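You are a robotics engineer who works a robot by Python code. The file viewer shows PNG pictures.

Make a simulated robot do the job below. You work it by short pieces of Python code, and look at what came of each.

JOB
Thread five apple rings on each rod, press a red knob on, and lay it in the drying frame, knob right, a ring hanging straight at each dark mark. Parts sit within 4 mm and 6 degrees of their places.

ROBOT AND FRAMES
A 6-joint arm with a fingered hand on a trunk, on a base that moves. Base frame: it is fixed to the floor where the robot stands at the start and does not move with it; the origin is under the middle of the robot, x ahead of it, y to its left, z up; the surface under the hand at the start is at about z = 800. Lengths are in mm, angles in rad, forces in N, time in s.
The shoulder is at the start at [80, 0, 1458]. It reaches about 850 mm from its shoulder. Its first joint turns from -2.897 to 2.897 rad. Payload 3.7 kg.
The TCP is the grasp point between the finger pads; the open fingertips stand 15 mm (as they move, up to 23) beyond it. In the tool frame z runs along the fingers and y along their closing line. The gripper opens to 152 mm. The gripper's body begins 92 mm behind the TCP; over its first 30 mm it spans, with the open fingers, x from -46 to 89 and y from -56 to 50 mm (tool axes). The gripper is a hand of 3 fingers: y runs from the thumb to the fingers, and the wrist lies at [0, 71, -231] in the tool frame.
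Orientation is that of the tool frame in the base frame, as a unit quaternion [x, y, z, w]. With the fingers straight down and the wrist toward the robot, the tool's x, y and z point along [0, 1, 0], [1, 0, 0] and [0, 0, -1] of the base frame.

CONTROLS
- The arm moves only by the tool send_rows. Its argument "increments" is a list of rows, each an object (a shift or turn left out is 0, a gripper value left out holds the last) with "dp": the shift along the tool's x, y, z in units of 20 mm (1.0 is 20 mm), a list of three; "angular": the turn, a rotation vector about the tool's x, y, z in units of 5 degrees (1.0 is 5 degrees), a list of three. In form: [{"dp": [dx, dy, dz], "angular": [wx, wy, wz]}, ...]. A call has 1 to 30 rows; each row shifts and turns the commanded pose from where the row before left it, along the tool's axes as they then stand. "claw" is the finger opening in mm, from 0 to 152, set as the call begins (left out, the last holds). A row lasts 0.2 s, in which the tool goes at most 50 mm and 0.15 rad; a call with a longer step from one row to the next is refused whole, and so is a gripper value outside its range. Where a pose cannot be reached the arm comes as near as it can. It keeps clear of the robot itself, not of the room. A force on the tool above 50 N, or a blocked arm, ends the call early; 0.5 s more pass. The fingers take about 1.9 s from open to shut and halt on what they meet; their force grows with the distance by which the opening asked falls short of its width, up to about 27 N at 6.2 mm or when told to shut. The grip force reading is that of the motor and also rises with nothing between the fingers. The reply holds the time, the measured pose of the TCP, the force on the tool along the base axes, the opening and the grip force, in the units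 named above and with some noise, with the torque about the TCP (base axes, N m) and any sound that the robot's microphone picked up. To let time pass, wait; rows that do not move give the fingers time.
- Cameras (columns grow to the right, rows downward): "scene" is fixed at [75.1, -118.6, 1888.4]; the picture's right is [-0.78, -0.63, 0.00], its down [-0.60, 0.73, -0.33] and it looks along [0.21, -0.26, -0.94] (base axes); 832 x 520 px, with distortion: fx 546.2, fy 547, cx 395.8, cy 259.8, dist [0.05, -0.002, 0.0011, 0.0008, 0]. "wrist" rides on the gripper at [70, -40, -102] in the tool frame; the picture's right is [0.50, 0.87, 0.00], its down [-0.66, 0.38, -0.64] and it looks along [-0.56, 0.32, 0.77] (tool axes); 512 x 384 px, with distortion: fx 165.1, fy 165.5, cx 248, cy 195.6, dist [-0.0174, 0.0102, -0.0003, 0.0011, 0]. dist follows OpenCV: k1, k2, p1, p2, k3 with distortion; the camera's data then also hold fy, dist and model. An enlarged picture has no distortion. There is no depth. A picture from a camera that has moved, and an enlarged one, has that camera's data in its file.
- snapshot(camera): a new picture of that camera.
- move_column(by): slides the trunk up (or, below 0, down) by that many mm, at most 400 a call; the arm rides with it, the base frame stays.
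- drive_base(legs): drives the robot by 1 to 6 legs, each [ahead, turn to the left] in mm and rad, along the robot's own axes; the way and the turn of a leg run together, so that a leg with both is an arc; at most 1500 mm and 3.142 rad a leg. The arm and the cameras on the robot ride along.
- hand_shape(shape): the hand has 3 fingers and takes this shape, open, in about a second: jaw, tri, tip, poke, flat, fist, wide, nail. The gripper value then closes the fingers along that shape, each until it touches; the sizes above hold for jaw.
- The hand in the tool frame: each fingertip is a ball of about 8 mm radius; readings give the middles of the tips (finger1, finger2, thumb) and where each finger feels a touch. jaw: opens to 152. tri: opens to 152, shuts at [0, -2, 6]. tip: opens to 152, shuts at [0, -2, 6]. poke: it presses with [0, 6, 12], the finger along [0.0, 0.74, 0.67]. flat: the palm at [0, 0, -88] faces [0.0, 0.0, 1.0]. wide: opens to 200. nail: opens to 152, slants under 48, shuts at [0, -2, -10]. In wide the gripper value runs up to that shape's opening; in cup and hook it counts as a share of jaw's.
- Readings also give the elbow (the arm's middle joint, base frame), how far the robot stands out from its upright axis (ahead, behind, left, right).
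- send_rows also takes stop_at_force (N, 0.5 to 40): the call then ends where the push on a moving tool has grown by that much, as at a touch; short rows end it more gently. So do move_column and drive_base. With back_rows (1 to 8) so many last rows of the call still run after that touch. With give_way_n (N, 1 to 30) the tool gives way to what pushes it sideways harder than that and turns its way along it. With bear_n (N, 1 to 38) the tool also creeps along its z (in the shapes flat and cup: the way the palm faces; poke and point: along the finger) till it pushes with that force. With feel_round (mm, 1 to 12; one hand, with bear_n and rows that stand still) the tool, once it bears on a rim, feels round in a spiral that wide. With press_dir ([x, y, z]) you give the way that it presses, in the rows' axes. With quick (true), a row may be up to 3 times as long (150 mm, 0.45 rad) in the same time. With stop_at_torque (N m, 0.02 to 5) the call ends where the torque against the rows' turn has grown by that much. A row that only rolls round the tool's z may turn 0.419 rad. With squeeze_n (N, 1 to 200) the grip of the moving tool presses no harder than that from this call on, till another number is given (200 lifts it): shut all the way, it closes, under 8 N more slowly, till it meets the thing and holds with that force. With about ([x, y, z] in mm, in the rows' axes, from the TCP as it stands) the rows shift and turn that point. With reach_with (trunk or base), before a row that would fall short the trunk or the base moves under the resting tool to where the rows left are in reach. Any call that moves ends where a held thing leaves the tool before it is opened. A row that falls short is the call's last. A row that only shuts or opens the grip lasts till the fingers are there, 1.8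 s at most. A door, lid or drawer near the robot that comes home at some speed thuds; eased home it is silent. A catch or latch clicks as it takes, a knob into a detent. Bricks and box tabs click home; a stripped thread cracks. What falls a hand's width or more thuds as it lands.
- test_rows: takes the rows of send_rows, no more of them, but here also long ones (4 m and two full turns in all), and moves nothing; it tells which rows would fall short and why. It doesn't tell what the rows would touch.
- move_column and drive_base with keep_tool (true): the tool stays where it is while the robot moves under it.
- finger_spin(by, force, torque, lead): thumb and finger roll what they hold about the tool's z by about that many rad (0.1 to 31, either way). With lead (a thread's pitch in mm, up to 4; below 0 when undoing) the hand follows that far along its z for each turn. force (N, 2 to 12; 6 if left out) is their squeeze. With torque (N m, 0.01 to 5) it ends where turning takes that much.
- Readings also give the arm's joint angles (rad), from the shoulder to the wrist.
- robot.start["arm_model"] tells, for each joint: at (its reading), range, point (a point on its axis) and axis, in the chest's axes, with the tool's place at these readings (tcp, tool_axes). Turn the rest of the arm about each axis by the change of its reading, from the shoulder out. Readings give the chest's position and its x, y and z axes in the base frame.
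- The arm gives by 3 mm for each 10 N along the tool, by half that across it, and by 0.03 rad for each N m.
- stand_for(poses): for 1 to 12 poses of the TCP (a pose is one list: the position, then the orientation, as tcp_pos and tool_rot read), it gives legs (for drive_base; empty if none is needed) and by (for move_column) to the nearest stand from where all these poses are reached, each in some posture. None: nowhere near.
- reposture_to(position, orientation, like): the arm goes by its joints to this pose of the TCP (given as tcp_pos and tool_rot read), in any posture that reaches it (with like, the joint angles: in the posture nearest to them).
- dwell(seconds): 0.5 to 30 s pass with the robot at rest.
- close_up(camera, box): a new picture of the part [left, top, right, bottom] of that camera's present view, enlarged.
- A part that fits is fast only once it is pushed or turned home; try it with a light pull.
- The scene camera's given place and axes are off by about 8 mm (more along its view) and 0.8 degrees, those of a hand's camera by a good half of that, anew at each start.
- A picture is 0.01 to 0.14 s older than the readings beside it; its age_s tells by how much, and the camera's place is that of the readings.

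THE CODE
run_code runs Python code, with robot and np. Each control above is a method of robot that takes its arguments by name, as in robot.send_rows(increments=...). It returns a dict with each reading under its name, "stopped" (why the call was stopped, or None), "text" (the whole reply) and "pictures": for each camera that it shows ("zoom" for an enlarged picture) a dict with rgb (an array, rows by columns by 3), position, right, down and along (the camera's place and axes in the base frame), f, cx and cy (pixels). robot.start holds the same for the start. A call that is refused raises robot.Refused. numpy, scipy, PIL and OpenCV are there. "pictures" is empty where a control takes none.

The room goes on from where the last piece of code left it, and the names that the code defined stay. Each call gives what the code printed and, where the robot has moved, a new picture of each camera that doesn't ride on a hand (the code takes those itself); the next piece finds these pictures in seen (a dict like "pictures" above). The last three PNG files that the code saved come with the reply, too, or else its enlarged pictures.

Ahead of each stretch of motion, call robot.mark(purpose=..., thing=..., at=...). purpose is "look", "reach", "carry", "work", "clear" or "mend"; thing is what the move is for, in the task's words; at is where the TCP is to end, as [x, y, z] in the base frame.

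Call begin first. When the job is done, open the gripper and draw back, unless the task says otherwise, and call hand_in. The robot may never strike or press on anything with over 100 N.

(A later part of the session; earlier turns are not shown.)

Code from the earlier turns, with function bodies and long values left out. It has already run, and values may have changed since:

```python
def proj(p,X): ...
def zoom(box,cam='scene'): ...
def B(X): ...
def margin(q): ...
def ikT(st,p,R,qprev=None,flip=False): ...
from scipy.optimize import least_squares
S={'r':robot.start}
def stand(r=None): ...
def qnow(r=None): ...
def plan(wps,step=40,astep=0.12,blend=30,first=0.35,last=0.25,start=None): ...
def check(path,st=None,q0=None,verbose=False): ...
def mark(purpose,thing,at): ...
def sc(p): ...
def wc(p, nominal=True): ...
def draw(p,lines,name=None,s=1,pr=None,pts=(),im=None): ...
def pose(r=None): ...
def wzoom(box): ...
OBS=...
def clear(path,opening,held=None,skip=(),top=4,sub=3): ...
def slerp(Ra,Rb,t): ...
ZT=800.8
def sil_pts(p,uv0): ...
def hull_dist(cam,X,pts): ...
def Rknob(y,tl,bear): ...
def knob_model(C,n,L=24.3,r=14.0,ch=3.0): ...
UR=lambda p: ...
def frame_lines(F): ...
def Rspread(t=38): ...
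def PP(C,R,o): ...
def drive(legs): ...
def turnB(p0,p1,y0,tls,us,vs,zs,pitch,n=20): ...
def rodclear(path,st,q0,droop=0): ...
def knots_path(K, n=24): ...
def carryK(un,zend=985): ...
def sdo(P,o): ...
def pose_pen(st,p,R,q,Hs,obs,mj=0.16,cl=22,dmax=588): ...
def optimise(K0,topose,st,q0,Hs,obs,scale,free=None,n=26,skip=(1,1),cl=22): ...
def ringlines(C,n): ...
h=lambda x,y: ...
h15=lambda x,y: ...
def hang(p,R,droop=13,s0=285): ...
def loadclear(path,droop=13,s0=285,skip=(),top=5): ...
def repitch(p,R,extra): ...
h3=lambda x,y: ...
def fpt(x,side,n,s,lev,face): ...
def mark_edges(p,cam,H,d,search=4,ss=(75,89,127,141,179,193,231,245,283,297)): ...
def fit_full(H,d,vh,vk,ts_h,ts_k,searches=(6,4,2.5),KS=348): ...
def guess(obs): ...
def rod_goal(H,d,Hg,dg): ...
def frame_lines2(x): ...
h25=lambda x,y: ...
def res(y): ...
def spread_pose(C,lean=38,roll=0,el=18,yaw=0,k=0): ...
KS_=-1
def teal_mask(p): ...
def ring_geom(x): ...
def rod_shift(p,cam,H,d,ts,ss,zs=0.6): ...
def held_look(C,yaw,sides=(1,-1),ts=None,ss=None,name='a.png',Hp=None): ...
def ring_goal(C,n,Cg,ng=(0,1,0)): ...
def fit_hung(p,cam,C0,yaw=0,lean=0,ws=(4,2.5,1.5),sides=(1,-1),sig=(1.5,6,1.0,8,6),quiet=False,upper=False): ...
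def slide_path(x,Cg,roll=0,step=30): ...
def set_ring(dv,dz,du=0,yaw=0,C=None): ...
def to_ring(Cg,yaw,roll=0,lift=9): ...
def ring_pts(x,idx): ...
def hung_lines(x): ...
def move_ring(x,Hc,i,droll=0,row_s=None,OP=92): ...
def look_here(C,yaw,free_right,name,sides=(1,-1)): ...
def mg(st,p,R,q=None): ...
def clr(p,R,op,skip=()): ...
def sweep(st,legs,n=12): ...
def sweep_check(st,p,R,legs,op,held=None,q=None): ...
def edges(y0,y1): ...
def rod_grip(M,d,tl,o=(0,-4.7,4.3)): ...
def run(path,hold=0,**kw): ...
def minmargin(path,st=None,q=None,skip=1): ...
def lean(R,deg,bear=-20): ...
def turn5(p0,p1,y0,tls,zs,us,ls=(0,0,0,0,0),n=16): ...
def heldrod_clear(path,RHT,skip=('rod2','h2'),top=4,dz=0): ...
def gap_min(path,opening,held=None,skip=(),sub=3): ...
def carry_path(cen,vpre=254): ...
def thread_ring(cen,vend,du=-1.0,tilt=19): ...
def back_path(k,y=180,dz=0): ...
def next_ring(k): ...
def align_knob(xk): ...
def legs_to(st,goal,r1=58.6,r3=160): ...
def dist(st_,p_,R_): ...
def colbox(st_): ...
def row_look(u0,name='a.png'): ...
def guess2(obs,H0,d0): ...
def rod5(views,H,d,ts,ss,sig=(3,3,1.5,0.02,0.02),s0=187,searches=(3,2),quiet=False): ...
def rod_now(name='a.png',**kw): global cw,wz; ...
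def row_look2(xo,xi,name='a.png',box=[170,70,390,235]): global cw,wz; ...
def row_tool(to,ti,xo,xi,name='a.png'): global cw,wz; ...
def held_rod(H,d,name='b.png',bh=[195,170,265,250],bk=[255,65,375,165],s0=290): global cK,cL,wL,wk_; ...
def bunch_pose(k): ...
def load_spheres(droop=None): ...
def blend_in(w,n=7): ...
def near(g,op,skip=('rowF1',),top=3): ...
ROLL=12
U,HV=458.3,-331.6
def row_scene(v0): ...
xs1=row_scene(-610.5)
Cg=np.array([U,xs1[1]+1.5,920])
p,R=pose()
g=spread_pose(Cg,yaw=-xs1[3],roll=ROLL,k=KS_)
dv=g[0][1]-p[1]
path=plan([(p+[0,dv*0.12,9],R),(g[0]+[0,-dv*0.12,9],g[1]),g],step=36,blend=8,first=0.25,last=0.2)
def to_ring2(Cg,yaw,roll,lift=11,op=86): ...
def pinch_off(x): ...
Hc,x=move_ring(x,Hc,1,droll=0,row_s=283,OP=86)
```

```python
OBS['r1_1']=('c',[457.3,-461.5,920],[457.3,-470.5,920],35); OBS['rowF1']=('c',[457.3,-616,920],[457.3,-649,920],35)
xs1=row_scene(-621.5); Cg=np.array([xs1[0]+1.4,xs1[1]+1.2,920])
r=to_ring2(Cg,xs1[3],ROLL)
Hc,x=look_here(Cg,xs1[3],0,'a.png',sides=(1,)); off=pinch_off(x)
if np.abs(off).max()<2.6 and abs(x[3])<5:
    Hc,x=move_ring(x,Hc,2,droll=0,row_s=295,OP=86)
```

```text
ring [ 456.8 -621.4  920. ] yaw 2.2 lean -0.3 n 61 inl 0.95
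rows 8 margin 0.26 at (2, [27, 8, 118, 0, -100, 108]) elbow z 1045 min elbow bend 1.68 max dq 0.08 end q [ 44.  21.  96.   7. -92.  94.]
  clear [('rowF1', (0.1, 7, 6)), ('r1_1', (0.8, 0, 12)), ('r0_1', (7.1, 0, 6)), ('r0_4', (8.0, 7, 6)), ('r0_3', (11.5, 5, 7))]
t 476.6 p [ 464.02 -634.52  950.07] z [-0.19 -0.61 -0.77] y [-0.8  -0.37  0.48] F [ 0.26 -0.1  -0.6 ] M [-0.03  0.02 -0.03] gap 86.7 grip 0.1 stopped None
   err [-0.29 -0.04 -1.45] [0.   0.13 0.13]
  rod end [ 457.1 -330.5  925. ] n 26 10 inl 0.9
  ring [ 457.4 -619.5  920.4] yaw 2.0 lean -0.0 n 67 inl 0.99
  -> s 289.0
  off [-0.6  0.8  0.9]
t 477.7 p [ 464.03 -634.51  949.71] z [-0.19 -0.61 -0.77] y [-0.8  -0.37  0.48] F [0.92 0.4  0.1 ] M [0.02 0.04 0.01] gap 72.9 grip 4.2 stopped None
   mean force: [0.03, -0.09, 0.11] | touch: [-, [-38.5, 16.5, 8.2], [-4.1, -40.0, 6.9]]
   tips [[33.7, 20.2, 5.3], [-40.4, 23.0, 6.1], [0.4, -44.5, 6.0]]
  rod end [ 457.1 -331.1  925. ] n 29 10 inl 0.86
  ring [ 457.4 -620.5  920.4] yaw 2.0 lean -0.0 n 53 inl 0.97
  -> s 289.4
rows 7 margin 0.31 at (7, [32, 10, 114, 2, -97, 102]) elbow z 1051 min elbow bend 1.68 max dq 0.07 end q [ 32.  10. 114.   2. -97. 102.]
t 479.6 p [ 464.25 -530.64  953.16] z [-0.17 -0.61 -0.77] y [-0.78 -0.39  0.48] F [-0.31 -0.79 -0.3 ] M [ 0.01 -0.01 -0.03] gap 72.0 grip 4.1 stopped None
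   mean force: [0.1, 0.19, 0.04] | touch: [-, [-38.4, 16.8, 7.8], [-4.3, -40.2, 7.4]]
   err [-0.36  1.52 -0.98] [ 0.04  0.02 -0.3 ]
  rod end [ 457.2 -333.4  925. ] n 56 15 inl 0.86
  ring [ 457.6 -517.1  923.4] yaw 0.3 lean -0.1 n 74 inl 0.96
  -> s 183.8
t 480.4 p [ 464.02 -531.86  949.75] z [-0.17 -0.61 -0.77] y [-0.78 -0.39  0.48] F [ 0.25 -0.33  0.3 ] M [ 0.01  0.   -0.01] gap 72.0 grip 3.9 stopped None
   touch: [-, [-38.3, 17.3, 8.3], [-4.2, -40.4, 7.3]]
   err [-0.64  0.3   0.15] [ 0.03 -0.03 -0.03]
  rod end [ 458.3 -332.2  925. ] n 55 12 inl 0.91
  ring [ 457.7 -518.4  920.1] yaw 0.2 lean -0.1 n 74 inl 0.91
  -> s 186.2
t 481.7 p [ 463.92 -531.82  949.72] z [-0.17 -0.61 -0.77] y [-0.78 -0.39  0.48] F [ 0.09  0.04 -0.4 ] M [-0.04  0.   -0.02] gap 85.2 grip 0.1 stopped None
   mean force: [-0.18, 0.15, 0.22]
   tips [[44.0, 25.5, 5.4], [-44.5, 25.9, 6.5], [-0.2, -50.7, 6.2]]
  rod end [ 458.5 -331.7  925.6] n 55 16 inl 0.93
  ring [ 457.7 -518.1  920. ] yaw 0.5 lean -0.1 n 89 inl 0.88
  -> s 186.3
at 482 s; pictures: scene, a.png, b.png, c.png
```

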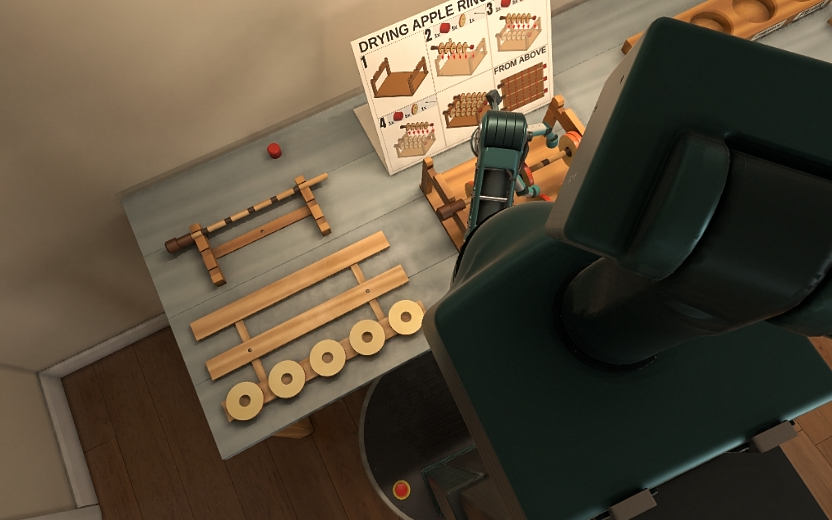

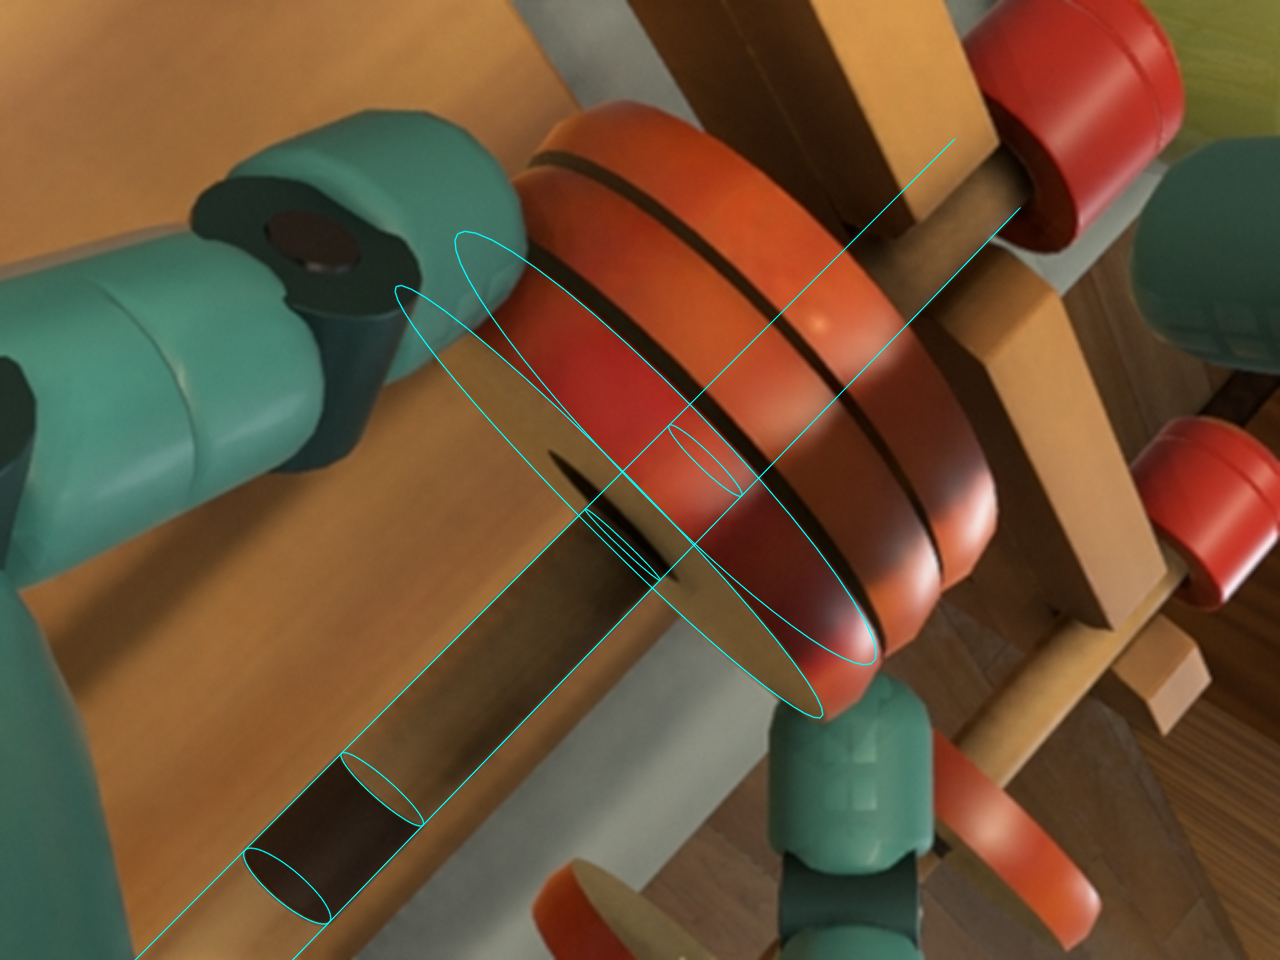

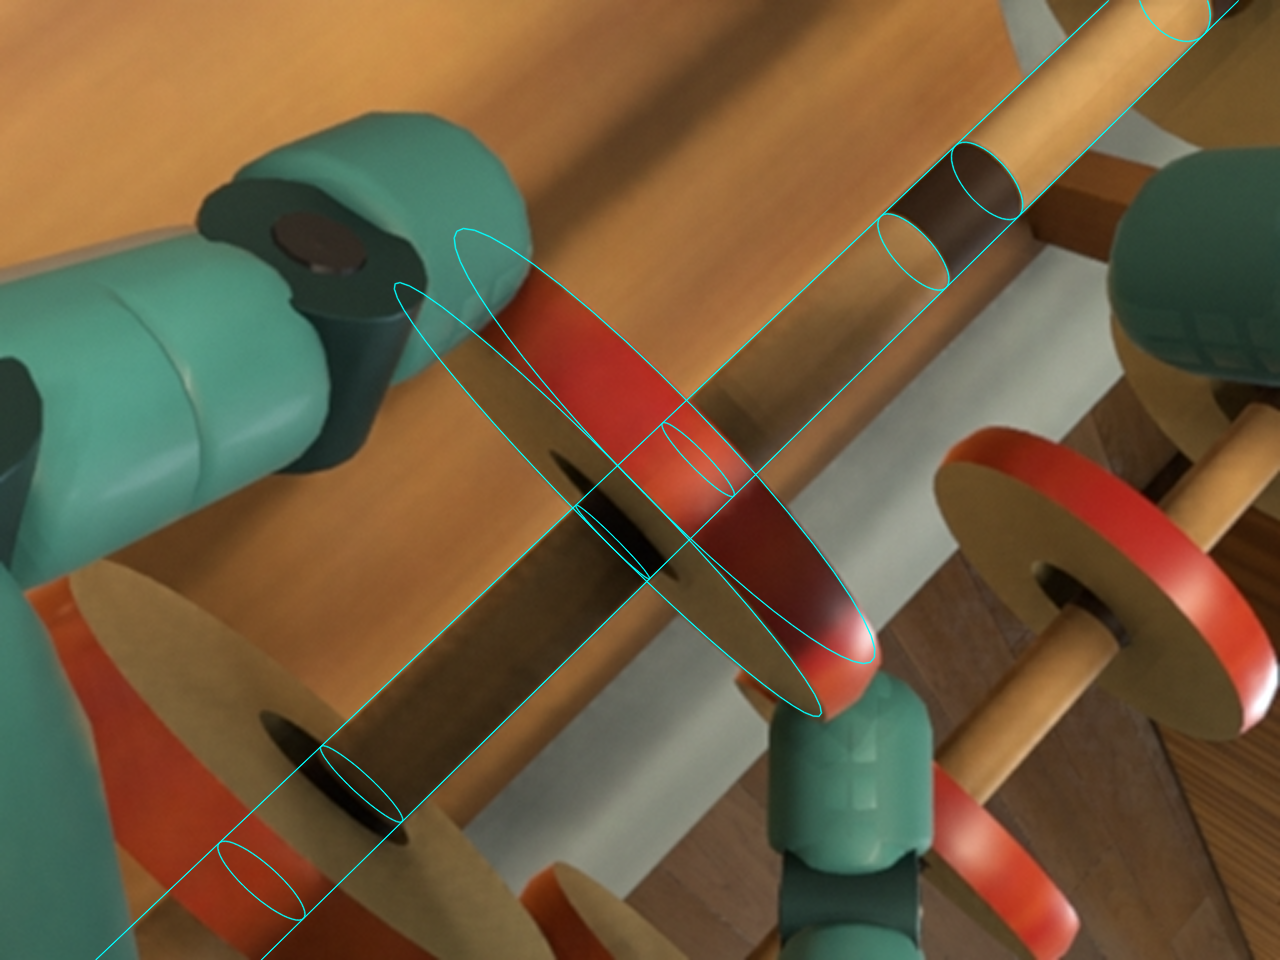

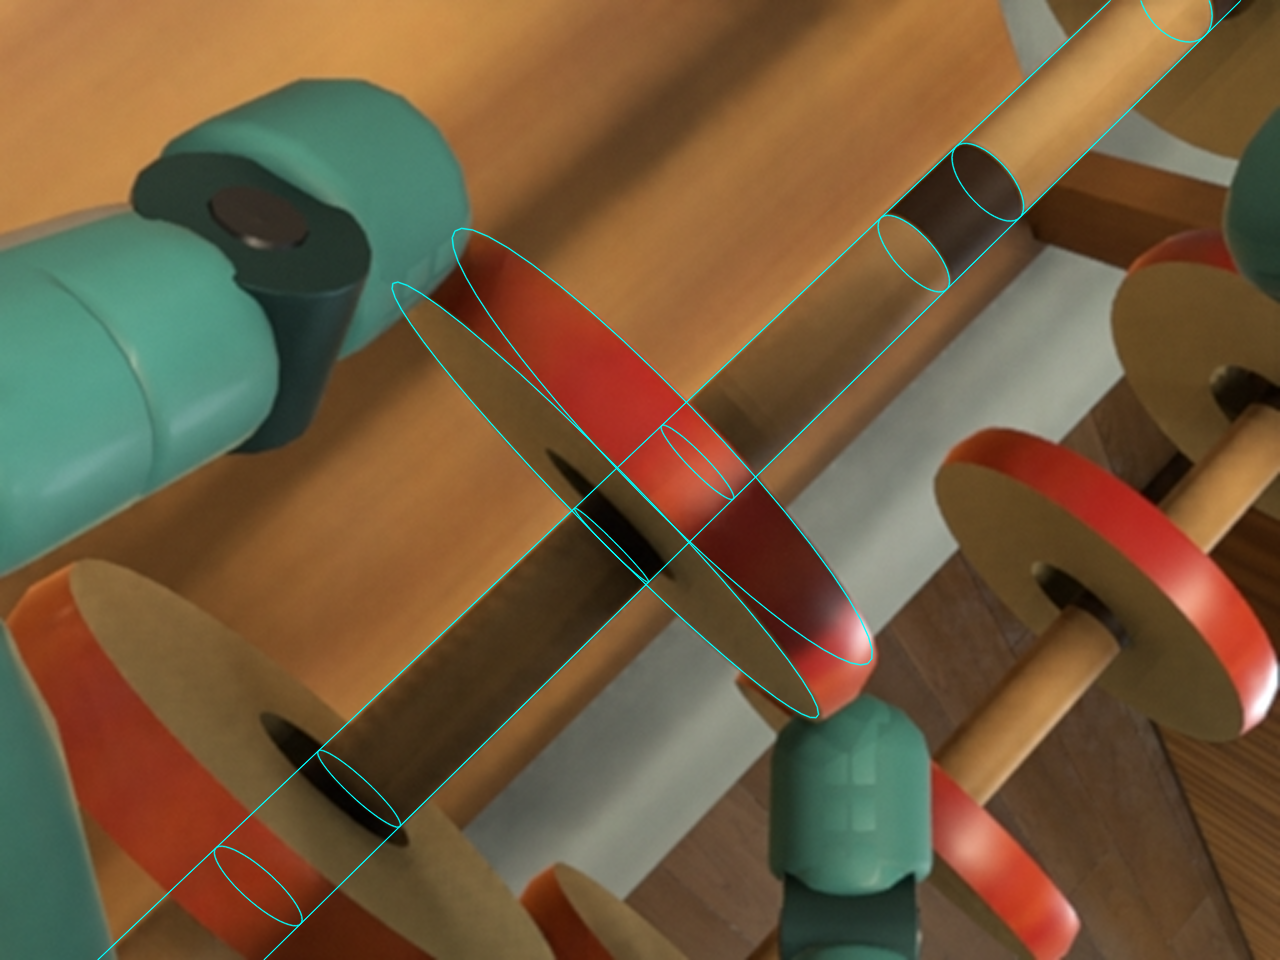

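```python
OBS['r1_2']=('c',[457.3,-513.5,920],[457.3,-522.5,920],35); OBS['rowF1']=('c',[457.3,-627,920],[457.3,-649,920],35)
xs1=row_scene(-632.5); Cg=np.array([xs1[0]+1.2,xs1[1]+1.7,920])
r=to_ring2(Cg,xs1[3],ROLL)
Hc,x=look_here(Cg,xs1[3],0,'a.png',sides=(1,)); off=pinch_off(x)
if np.abs(off).max()<2.6 and abs(x[3])<5:
    Hc,x=move_ring(x,Hc,3,droll=0,row_s=306,OP=86)
```

```text
ring [ 456.9 -632.2  920. ] yaw 3.2 lean -0.0 n 41 inl 0.93
rows 7 margin 0.30 at (2, [34, 13, 111, 2, -98, 102]) elbow z 1051 min elbow bend 1.64 max dq 0.08 end q [ 44.  22.  94.   6. -91.  94.]
  clear [('rowF1', (0.2, 6, 6)), ('r1_2', (0.5, 0, 6)), ('r0_2', (6.7, 0, 6)), ('r0_4', (7.7, 6, 6)), ('r0_3', (11.9, 3, 6))]
t 483.6 p [ 463.9  -645.19  951.01] z [-0.19 -0.61 -0.77] y [-0.8  -0.36  0.48] F [ 0.68 -0.58  0.5 ] M [-0.01  0.02  0.01] gap 85.6 grip 0.0 stopped None
   err [ 0.31 -0.76  1.25] [0.1  0.05 0.58]
  rod end [ 458.7 -330.8  925. ] n 27 10 inl 0.92
  ring [ 458.6 -630.   919.8] yaw 3.1 lean 0.2 n 67 inl 0.96
  -> s 299.2
  off [ 0.4  0.8 -0.6]
t 484.7 p [ 463.97 -645.3   951.39] z [-0.19 -0.61 -0.77] y [-0.8  -0.36  0.48] F [0.1  0.26 0.6 ] M [0.01 0.05 0.  ] gap 70.3 grip 3.7 stopped None
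   mean force: [-0.18, -0.35, -0.01] | touch: [-, [-36.6, 15.5, 7.3], [-2.5, -38.4, 6.9]]
   tips [[33.5, 19.8, 4.6], [-38.1, 22.6, 5.3], [0.2, -42.8, 6.2]]
  rod end [ 458.7 -331.1  925. ] n 26 10 inl 0.95
  ring [ 459.4 -630.8  920.1] yaw 2.9 lean 0.1 n 60 inl 0.88
  -> s 299.7
rows 5 margin 0.33 at (5, [39, 15, 106, 6, -96, 96]) elbow z 1061 min elbow bend 1.65 max dq 0.08 end q [ 39.  15. 106.   6. -96.  96.]
t 486.6 p [ 464.7  -583.55  955.51] z [-0.16 -0.62 -0.77] y [-0.78 -0.4   0.48] F [0.63 0.05 0.6 ] M [ 0.02  0.01 -0.01] gap 66.8 grip 1.2 stopped None
   mean force: [0.3, -0.06, 0.26] | touch: [-, [-34.8, 15.3, 7.1], [-2.7, -38.2, 7.8]]
   err [1.02 0.2  0.9 ] [-0.01 -0.07 -0.18]
  rod end [ 458.3 -331.7  925. ] n 38 11 inl 0.98
  ring [ 459.1 -570.8  920. ] yaw 0.2 lean -0.1 n 70 inl 0.97
  -> s 239.2
t 487.4 p [ 465.08 -582.85  951.98] z [-0.16 -0.62 -0.77] y [-0.78 -0.4   0.48] F [-0.2   0.46  2.7 ] M [0.08 0.04 0.02] gap 69.0 grip 0.6 stopped None
   touch: [-, [-36.4, 17.4, 6.7], [-2.9, -39.0, 7.1]]
   err [ 1.07 -0.01  1.65] [-0.04  0.01  0.06]
  rod end [ 458.3 -331.2  924. ] n 38 15 inl 0.95
  ring [ 460.4 -570.1  920. ] yaw 0.5 lean -0.2 n 68 inl 0.95
  -> s 238.9
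t 488.6 p [ 465.24 -582.82  952.06] z [-0.16 -0.62 -0.77] y [-0.78 -0.4   0.48] F [-0.7  -0.41  0.4 ] M [-0.02  0.    0.  ] gap 85.3 grip 0.0 stopped None
   mean force: [-0.27, -0.09, 1.24]
   tips [[43.6, 25.7, 6.0], [-45.4, 27.1, 5.8], [0.4, -51.7, 5.3]]
  rod end [ 457.1 -331.9  925. ] n 40 15 inl 0.86
  ring [ 457.  -570.4  920.3] yaw 0.6 lean -0.2 n 95 inl 0.92
  -> s 238.5
at 489 s; pictures: scene, a.png, b.png, c.png
```

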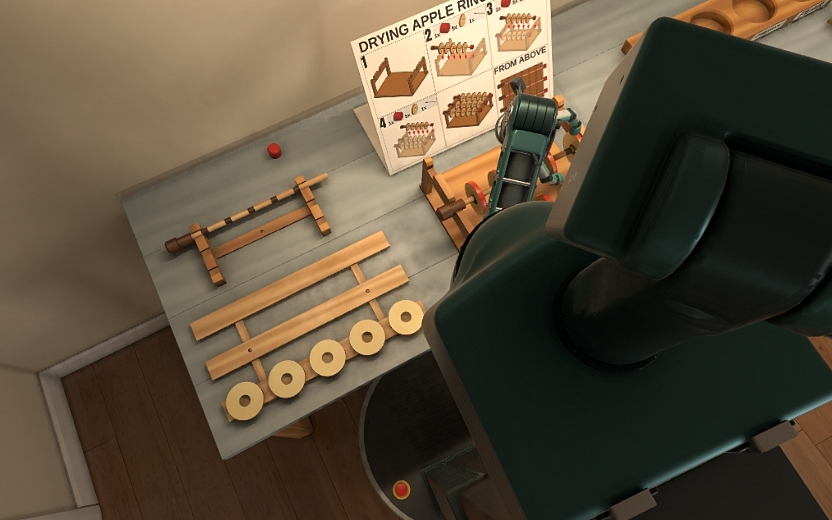

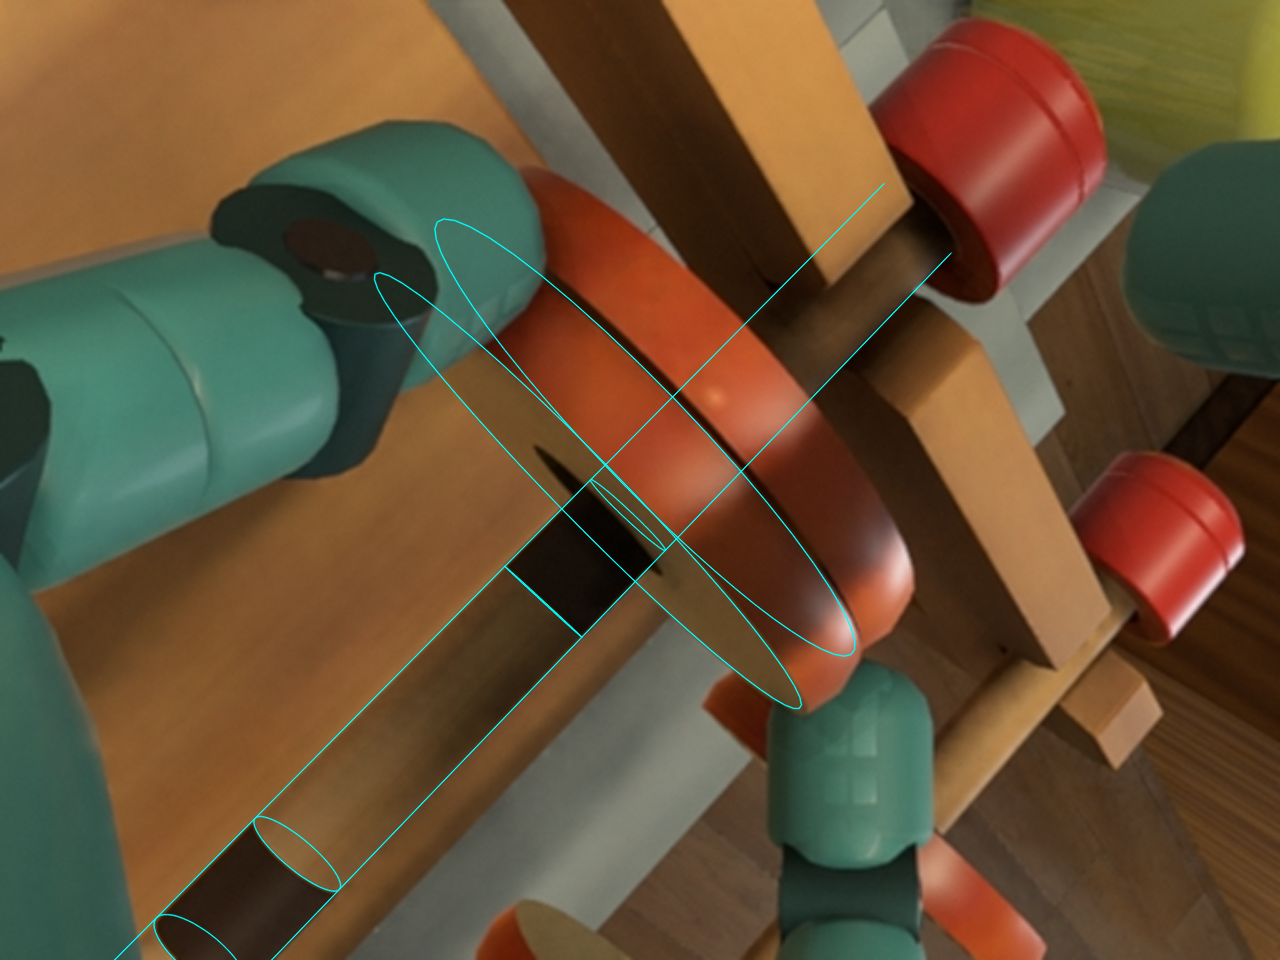

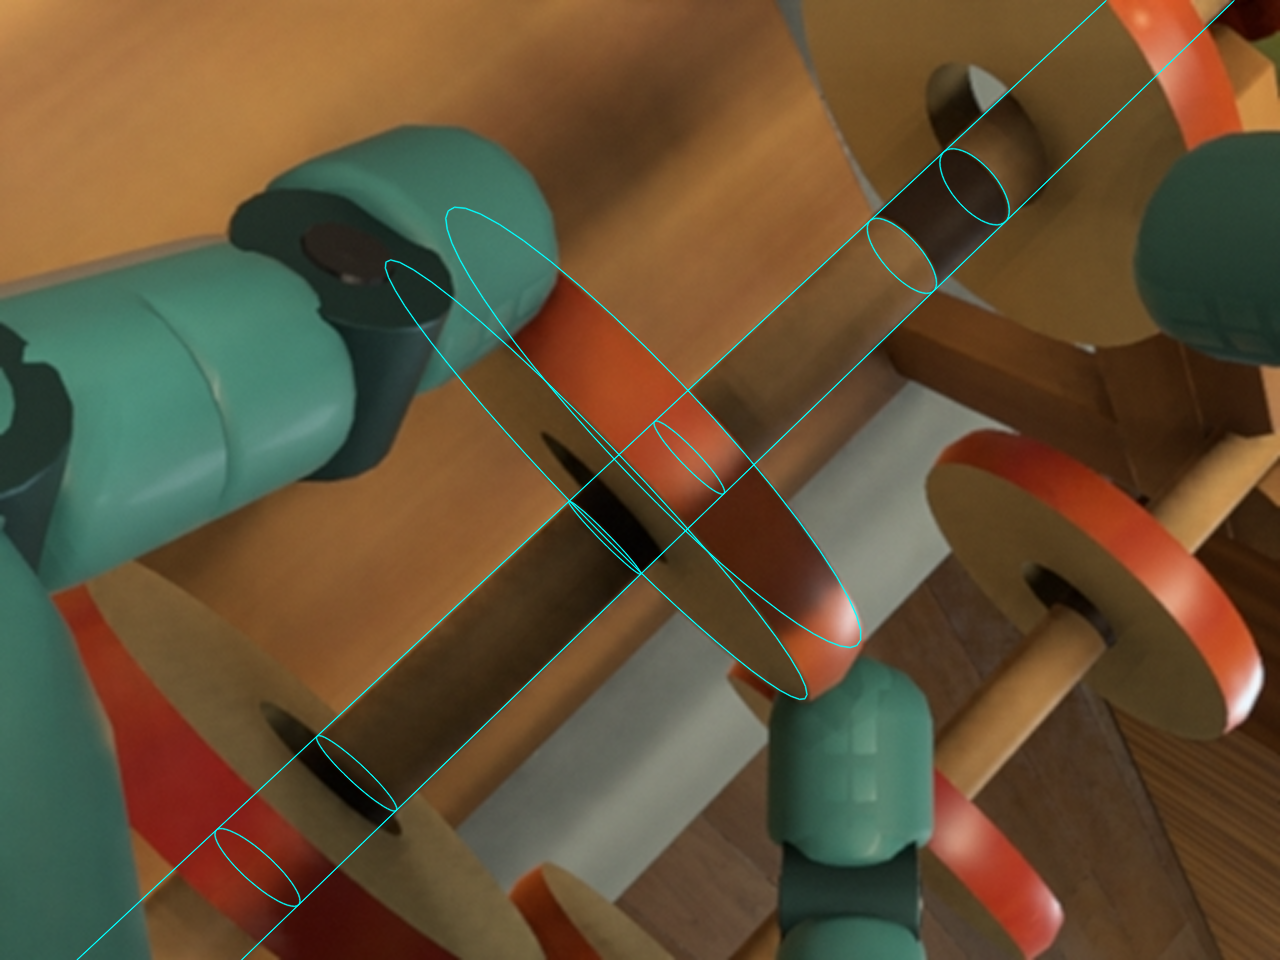

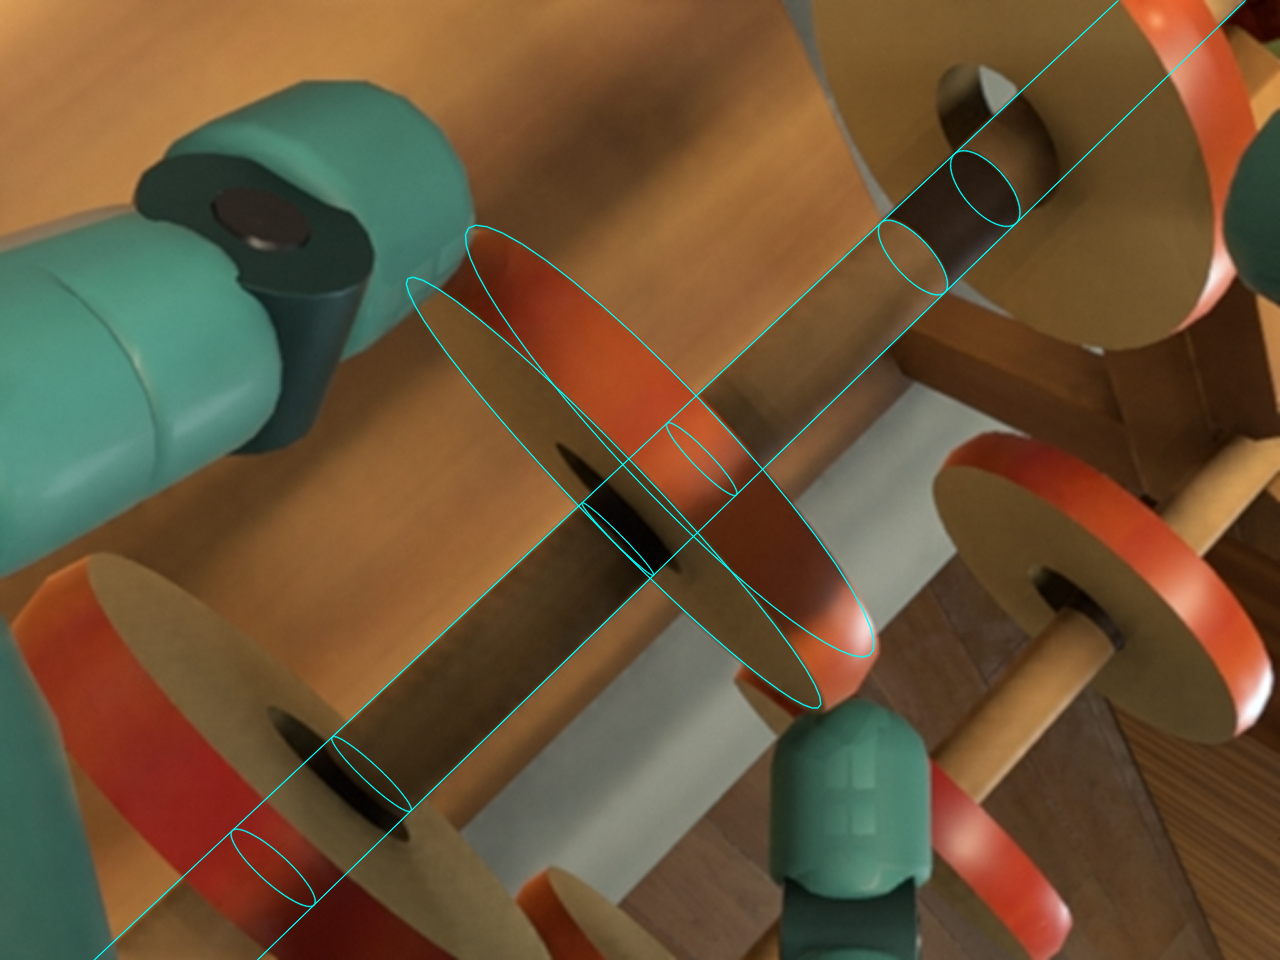

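```python
OBS['r1_3']=('c',[457.3,-565.5,920],[457.3,-574.5,920],35); OBS['rowF1']=('c',[457.3,-637,920],[457.3,-647,920],35)
w_=wzoom([225,85,335,190]); c_=wc(w_); x5=fit_hung(w_,c_,[458,-641.5,920],yaw=3,sig=(2,4,1,8,6),ws=(3,2,1.5),sides=(1,))
Cg=np.array([458.0,x5[1],919.5])
g=spread_pose(Cg,yaw=-x5[3],roll=ROLL,k=-1); print(near(g,86,top=5))
assert -645<x5[1]<-638
r=to_ring2(Cg,x5[3],ROLL,lift=8)
Hc,x=look_here(Cg,x5[3],0,'a.png',sides=(1,-1)); off=pinch_off(x)
if np.abs(off).max()<2.6 and abs(x[3])<7:
    Hc,x=move_ring(x,Hc,4,droll=0,row_s=None,OP=86)
```

```text
ring [ 458.  -640.5  920.9] yaw 4.2 lean 0.5 n 79 inl 0.9
[(6, 'r0_4', 7), (12, 'railR', 12), (27, 'rodF1', 6), (28, 'knobF1', 0), (29, 'r0_3', 9)]
rows 5 margin 0.34 at (1, [39, 16, 106, 5, -96, 98]) elbow z 1060 min elbow bend 1.60 max dq 0.09 end q [ 45.  23.  92.   6. -90.  94.]
  clear [('rowF1', (0.0, 4, 6)), ('r1_3', (0.4, 0, 6)), ('r0_4', (6.0, 4, 7)), ('r0_3', (8.7, 0, 6)), ('railR', (12.0, 4, 12))]
t 490.0 p [ 463.5  -654.98  950.22] z [-0.21 -0.6  -0.77] y [-0.81 -0.33  0.48] F [ 0.18 -0.68  0.3 ] M [0.01 0.02 0.  ] gap 85.1 grip 0.1 stopped None
   err [0.09 0.11 0.42] [ 0.22  0.13 -0.32]
  rod end [ 457.8 -332.   925. ] n 23 5 inl 0.97
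  ring [ 458.2 -641.5  919.6] yaw 3.9 lean 0.9 n 82 inl 0.93
  -> s 309.6
  off [ 0.2 -1.  -0. ]
t 491.0 p [ 463.59 -654.82  950.39] z [-0.21 -0.6  -0.77] y [-0.81 -0.33  0.48] F [-0.51  0.43  0.3 ] M [-0.01  0.03 -0.01] gap 72.9 grip 3.0 stopped None
   mean force: [-0.17, -0.03, 0.28] | touch: [-, [-37.0, 17.2, 6.5], [-3.8, -39.7, 7.9]]
   tips [[34.5, 20.2, 5.3], [-39.7, 23.0, 6.9], [0.3, -44.9, 6.1]]
  rod end [ 457.9 -332.   925. ] n 21 10 inl 0.97
  ring [ 458.2 -642.1  919.9] yaw 3.4 lean 0.1 n 69 inl 0.92
  -> s 310.2
rows 3 margin 0.38 at (3, [44, 21, 97, 7, -93, 92]) elbow z 1075 min elbow bend 1.60 max dq 0.06 end q [ 44.  21.  97.   7. -93.  92.]
t 492.1 p [ 464.25 -634.66  953.97] z [-0.18 -0.61 -0.77] y [-0.79 -0.38  0.48] F [0.05 0.13 0.  ] M [0.   0.02 0.01] gap 70.9 grip 4.4 stopped None
   mean force: [-0.33, 0.06, -0.43] | touch: [-, [-37.3, 16.4, 6.9], [-4.2, -40.0, 7.9]]
   err [ 0.3  -0.13 -0.64] [-0.06 -0.08 -0.29]
  rod end [ 457.9 -331.6  925. ] n 31 0 inl 0.85
  ring [ 458.2 -622.4  923.6] yaw 0.4 lean -0.2 n 71 inl 0.88
  -> s 290.8
t 492.7 p [ 464.57 -634.09  950.66] z [-0.17 -0.61 -0.77] y [-0.79 -0.38  0.48] F [-0.66  0.26  1.3 ] M [ 0.01 -0.01 -0.02] gap 70.8 grip 3.1 stopped None
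   touch: [-, [-37.3, 17.1, 7.7], [-4.0, -40.2, 7.8]]
   err [0.9  0.27 0.69] [ 0.02 -0.01  0.49]
  rod end [ 457.6 -331.6  925. ] n 30 0 inl 0.85
  ring [ 458.4 -622.3  920.4] yaw 0.0 lean -0.3 n 68 inl 0.88
  -> s 290.7
t 493.9 p [ 464.66 -634.    950.43] z [-0.17 -0.61 -0.77] y [-0.79 -0.38  0.48] F [ 0.95 -0.68 -0.6 ] M [0.03 0.01 0.01] gap 85.8 grip 0.1 stopped None
   mean force: [0.1, -0.06, 0.91]
   tips [[43.1, 25.0, 6.3], [-46.5, 25.6, 7.0], [0.3, -50.6, 6.4]]
  rod end [ 456.9 -331.6  925. ] n 30 0 inl 0.91
  ring [ 457.4 -621.6  921.6] yaw 0.2 lean -0.2 n 92 inl 0.92
  -> s 290.0
at 494 s; pictures: scene, a.png, b.png, c.png
```

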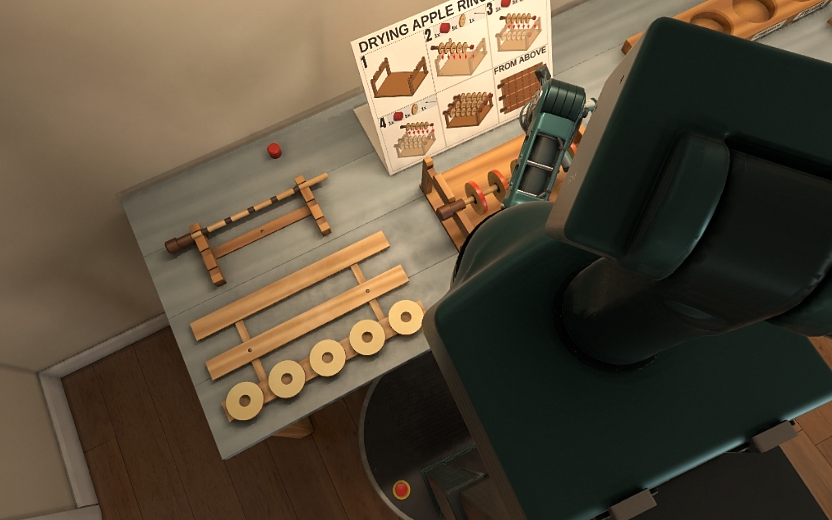

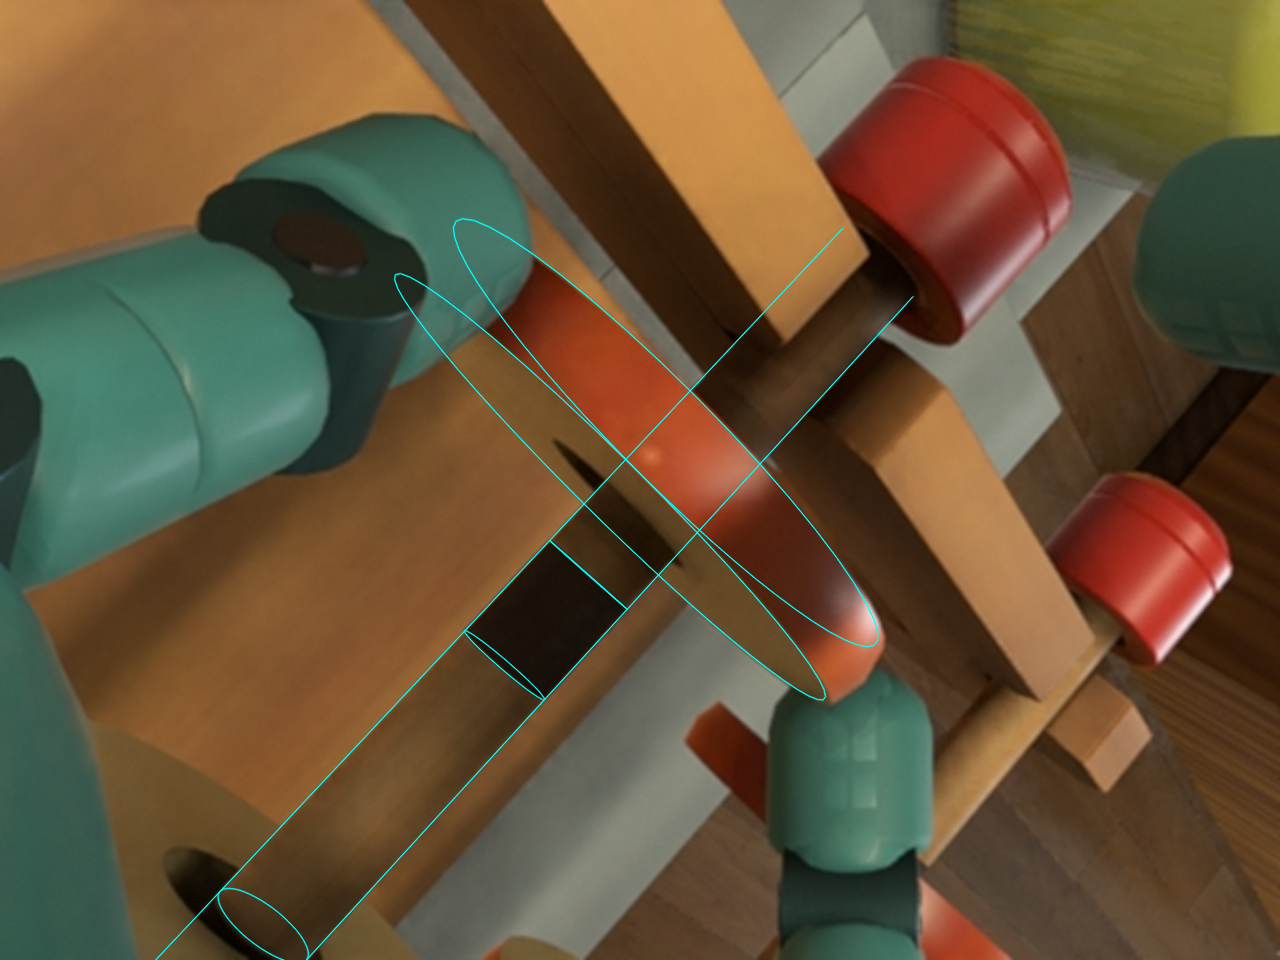

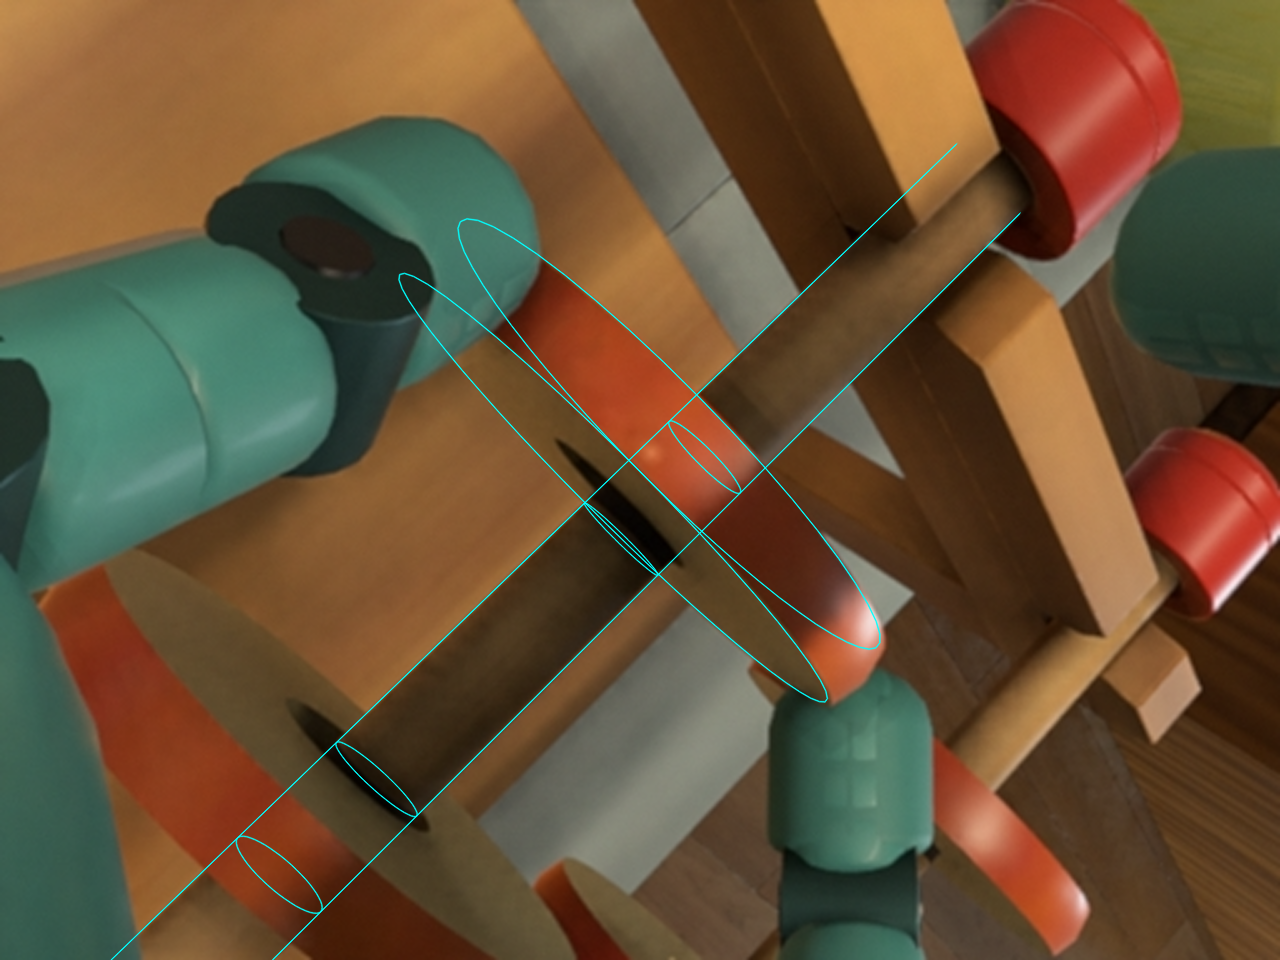

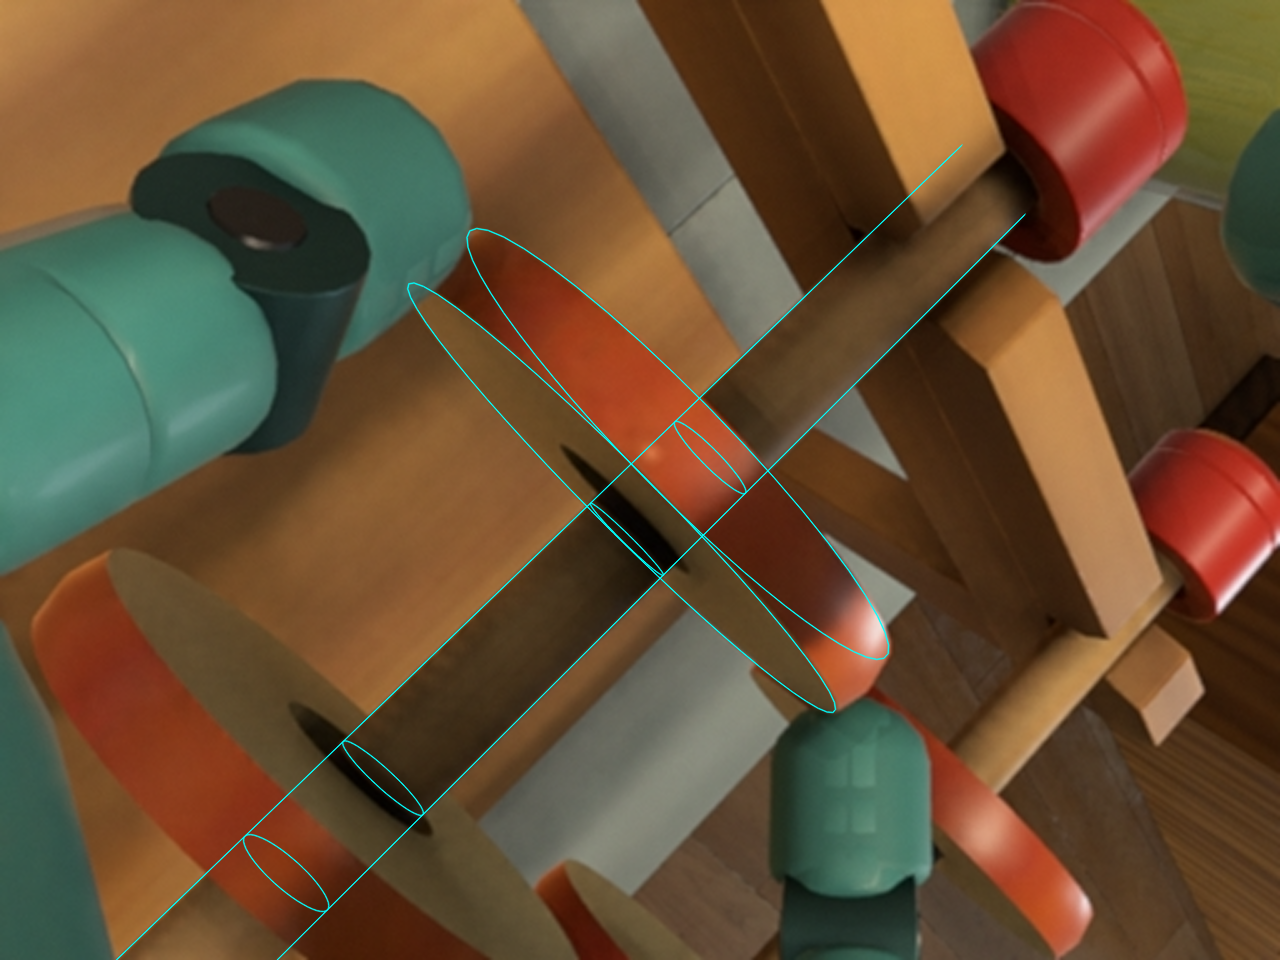

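```python
OBS['r1_4']=('c',[457.3,-617.5,920],[457.3,-626.5,920],35); OBS.pop('rowF1')
for k in list(OBS):
    if k.startswith(('r0_','r1_')): OBS.pop(k)
OBS['rowF0']=('c',[369,-410,920],[369,-629,920],35); OBS['rowF1']=('c',[457.3,-410,920],[457.3,-627,920],35)
print(S.keys()); print(S.get('press'))
```

```text
dict_keys(['r', 'est', 'w', 'n', 'press'])
(array([596.94, 243.68, 836.62]), array([[ 0.5 , -0.85,  0.15],
       [-0.01, -0.18, -0.98],
       [ 0.87,  0.49, -0.1 ]]), array([-0.02,  1.  ,  0.  ]))
at 494 s; pictures: none, as the robot has not moved
```

```python
st=stand(); k2=np.array([806.3,-115.5,ZT]); res=[]
z=zoom([250,130,300,170]); cz=sc(z); pts=sil_pts(z,proj(cz,B([k2+[0,0,12]]))[0])
s=least_squares(lambda x:hull_dist(cz,knob_model(np.array([x[0],x[1],ZT]),[0,0,1]),pts)+x[2],[k2[0],k2[1],0.5],loss='cauchy'); print(s.x)
for y in range(100,300,10):
  for tl in (10,13,16):
    for bear in (0,):
      R=Rknob(y,tl,bear); p=k2+[0,0,17]-R@[0,0,6]
      for tz in (1300,1320,1340):
        s2=(*st[:3],tz); d_=dist(s2,p,R)
        if d_<598:
            q=ikT(s2,p,R,qnow())
            if q is not None: res.append((y,tl,tz,d_,round(float(margin(q)),2),near((p,R),44,skip=('k2',),top=2),np.degrees(q).round().tolist()))
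for r_ in res:
    if r_[2]==max(x[2] for x in res if x[:2]==r_[:2]): print(r_)
print(np.degrees(qnow()))
```

```text
[ 806.45 -115.66    2.27]
(150, 16, 1300, 591, -1.33, [(0, 'table', 0), (1, 'wall', 15)], [-20.0, 45.0, 40.0, -44.0, -48.0, 248.0])
(160, 13, 1300, 591, -1.07, [(-7, 'wall', 15), (2, 'table', 0)], [-18.0, 46.0, 40.0, -36.0, -44.0, 233.0])
(160, 16, 1320, 594, -1.2, [(-4, 'wall', 15), (1, 'table', 0)], [-19.0, 44.0, 37.0, -42.0, -38.0, 240.0])
(170, 10, 1300, 593, -0.78, [(-13, 'wall', 15), (4, 'table', 0)], [-17.0, 47.0, 38.0, -26.0, -41.0, 217.0])
(170, 13, 1320, 596, -0.88, [(-10, 'wall', 15), (3, 'table', 0)], [-17.0, 45.0, 36.0, -31.0, -35.0, 222.0])
(170, 16, 1320, 590, -0.9, [(-7, 'wall', 15), (2, 'table', 0)], [-17.0, 42.0, 41.0, -33.0, -34.0, 224.0])
(180, 10, 1300, 590, -0.48, [(-14, 'wall', 15), (5, 'table', 0)], [-16.0, 46.0, 41.0, -15.0, -38.0, 199.0])
(180, 13, 1320, 593, -0.55, [(-11, 'wall', 15), (4, 'table', 0)], [-16.0, 44.0, 39.0, -19.0, -32.0, 203.0])
(180, 16, 1340, 597, -0.67, [(-7, 'wall', 15), (3, 'table', 0)], [-16.0, 43.0, 35.0, -25.0, -25.0, 210.0])
(190, 10, 1300, 589, -0.16, [(-13, 'wall', 15), (4, 'table', 6)], [-14.0, 45.0, 42.0, -3.0, -38.0, 181.0])
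(190, 13, 1320, 591, -0.18, [(-10, 'wall', 15), (3, 'table', 6)], [-15.0, 43.0, 40.0, -4.0, -31.0, 183.0])
(190, 16, 1340, 595, -0.23, [(-7, 'wall', 15), (2, 'table', 6)], [-15.0, 42.0, 36.0, -7.0, -23.0, 185.0])
(200, 10, 1300, 590, 0.15, [(-14, 'wall', 21), (4, 'table', 6)], [-13.0, 46.0, 41.0, 9.0, -38.0, 163.0])
(200, 13, 1320, 592, 0.18, [(-8, 'wall', 21), (2, 'table', 6)], [-13.0, 44.0, 40.0, 10.0, -32.0, 162.0])
(200, 16, 1340, 596, 0.22, [(-4, 'wall', 15), (1, 'table', 6)], [-13.0, 43.0, 36.0, 12.0, -24.0, 159.0])
(210, 10, 1300, 592, 0.45, [(-23, 'wall', 21), (3, 'table', 6)], [-12.0, 47.0, 39.0, 20.0, -40.0, 146.0])
(210, 13, 1320, 594, 0.51, [(-16, 'wall', 21), (2, 'table', 6)], [-12.0, 45.0, 38.0, 23.0, -34.0, 143.0])
(210, 16, 1320, 587, 0.52, [(-9, 'wall', 21), (0, 'table', 6)], [-12.0, 41.0, 43.0, 23.0, -33.0, 142.0])
(220, 10, 1300, 597, 0.57, [(-29, 'wall', 21), (3, 'table', 6)], [-11.0, 49.0, 35.0, 29.0, -43.0, 130.0])
(220, 13, 1300, 589, 0.7, [(-23, 'wall', 21), (1, 'table', 6)], [-11.0, 45.0, 42.0, 29.0, -43.0, 131.0])
(220, 16, 1320, 591, 0.67, [(-16, 'wall', 21), (0, 'table', 6)], [-11.0, 43.0, 40.0, 32.0, -37.0, 125.0])
(230, 13, 1300, 595, 0.61, [(-26, 'wall', 21), (1, 'table', 6)], [-10.0, 48.0, 37.0, 36.0, -47.0, 116.0])
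(230, 16, 1320, 596, 0.58, [(-19, 'wall', 21), (-1, 'table', 6)], [-10.0, 46.0, 35.0, 40.0, -42.0, 111.0])
(240, 16, 1300, 594, 0.63, [(-21, 'wall', 21), (-1, 'table', 6)], [-9.0, 47.0, 38.0, 40.0, -52.0, 104.0])
[ 43.6   20.4   96.72   7.22 -92.3   92.3 ]
at 494 s; pictures: 877_zoom.png
```

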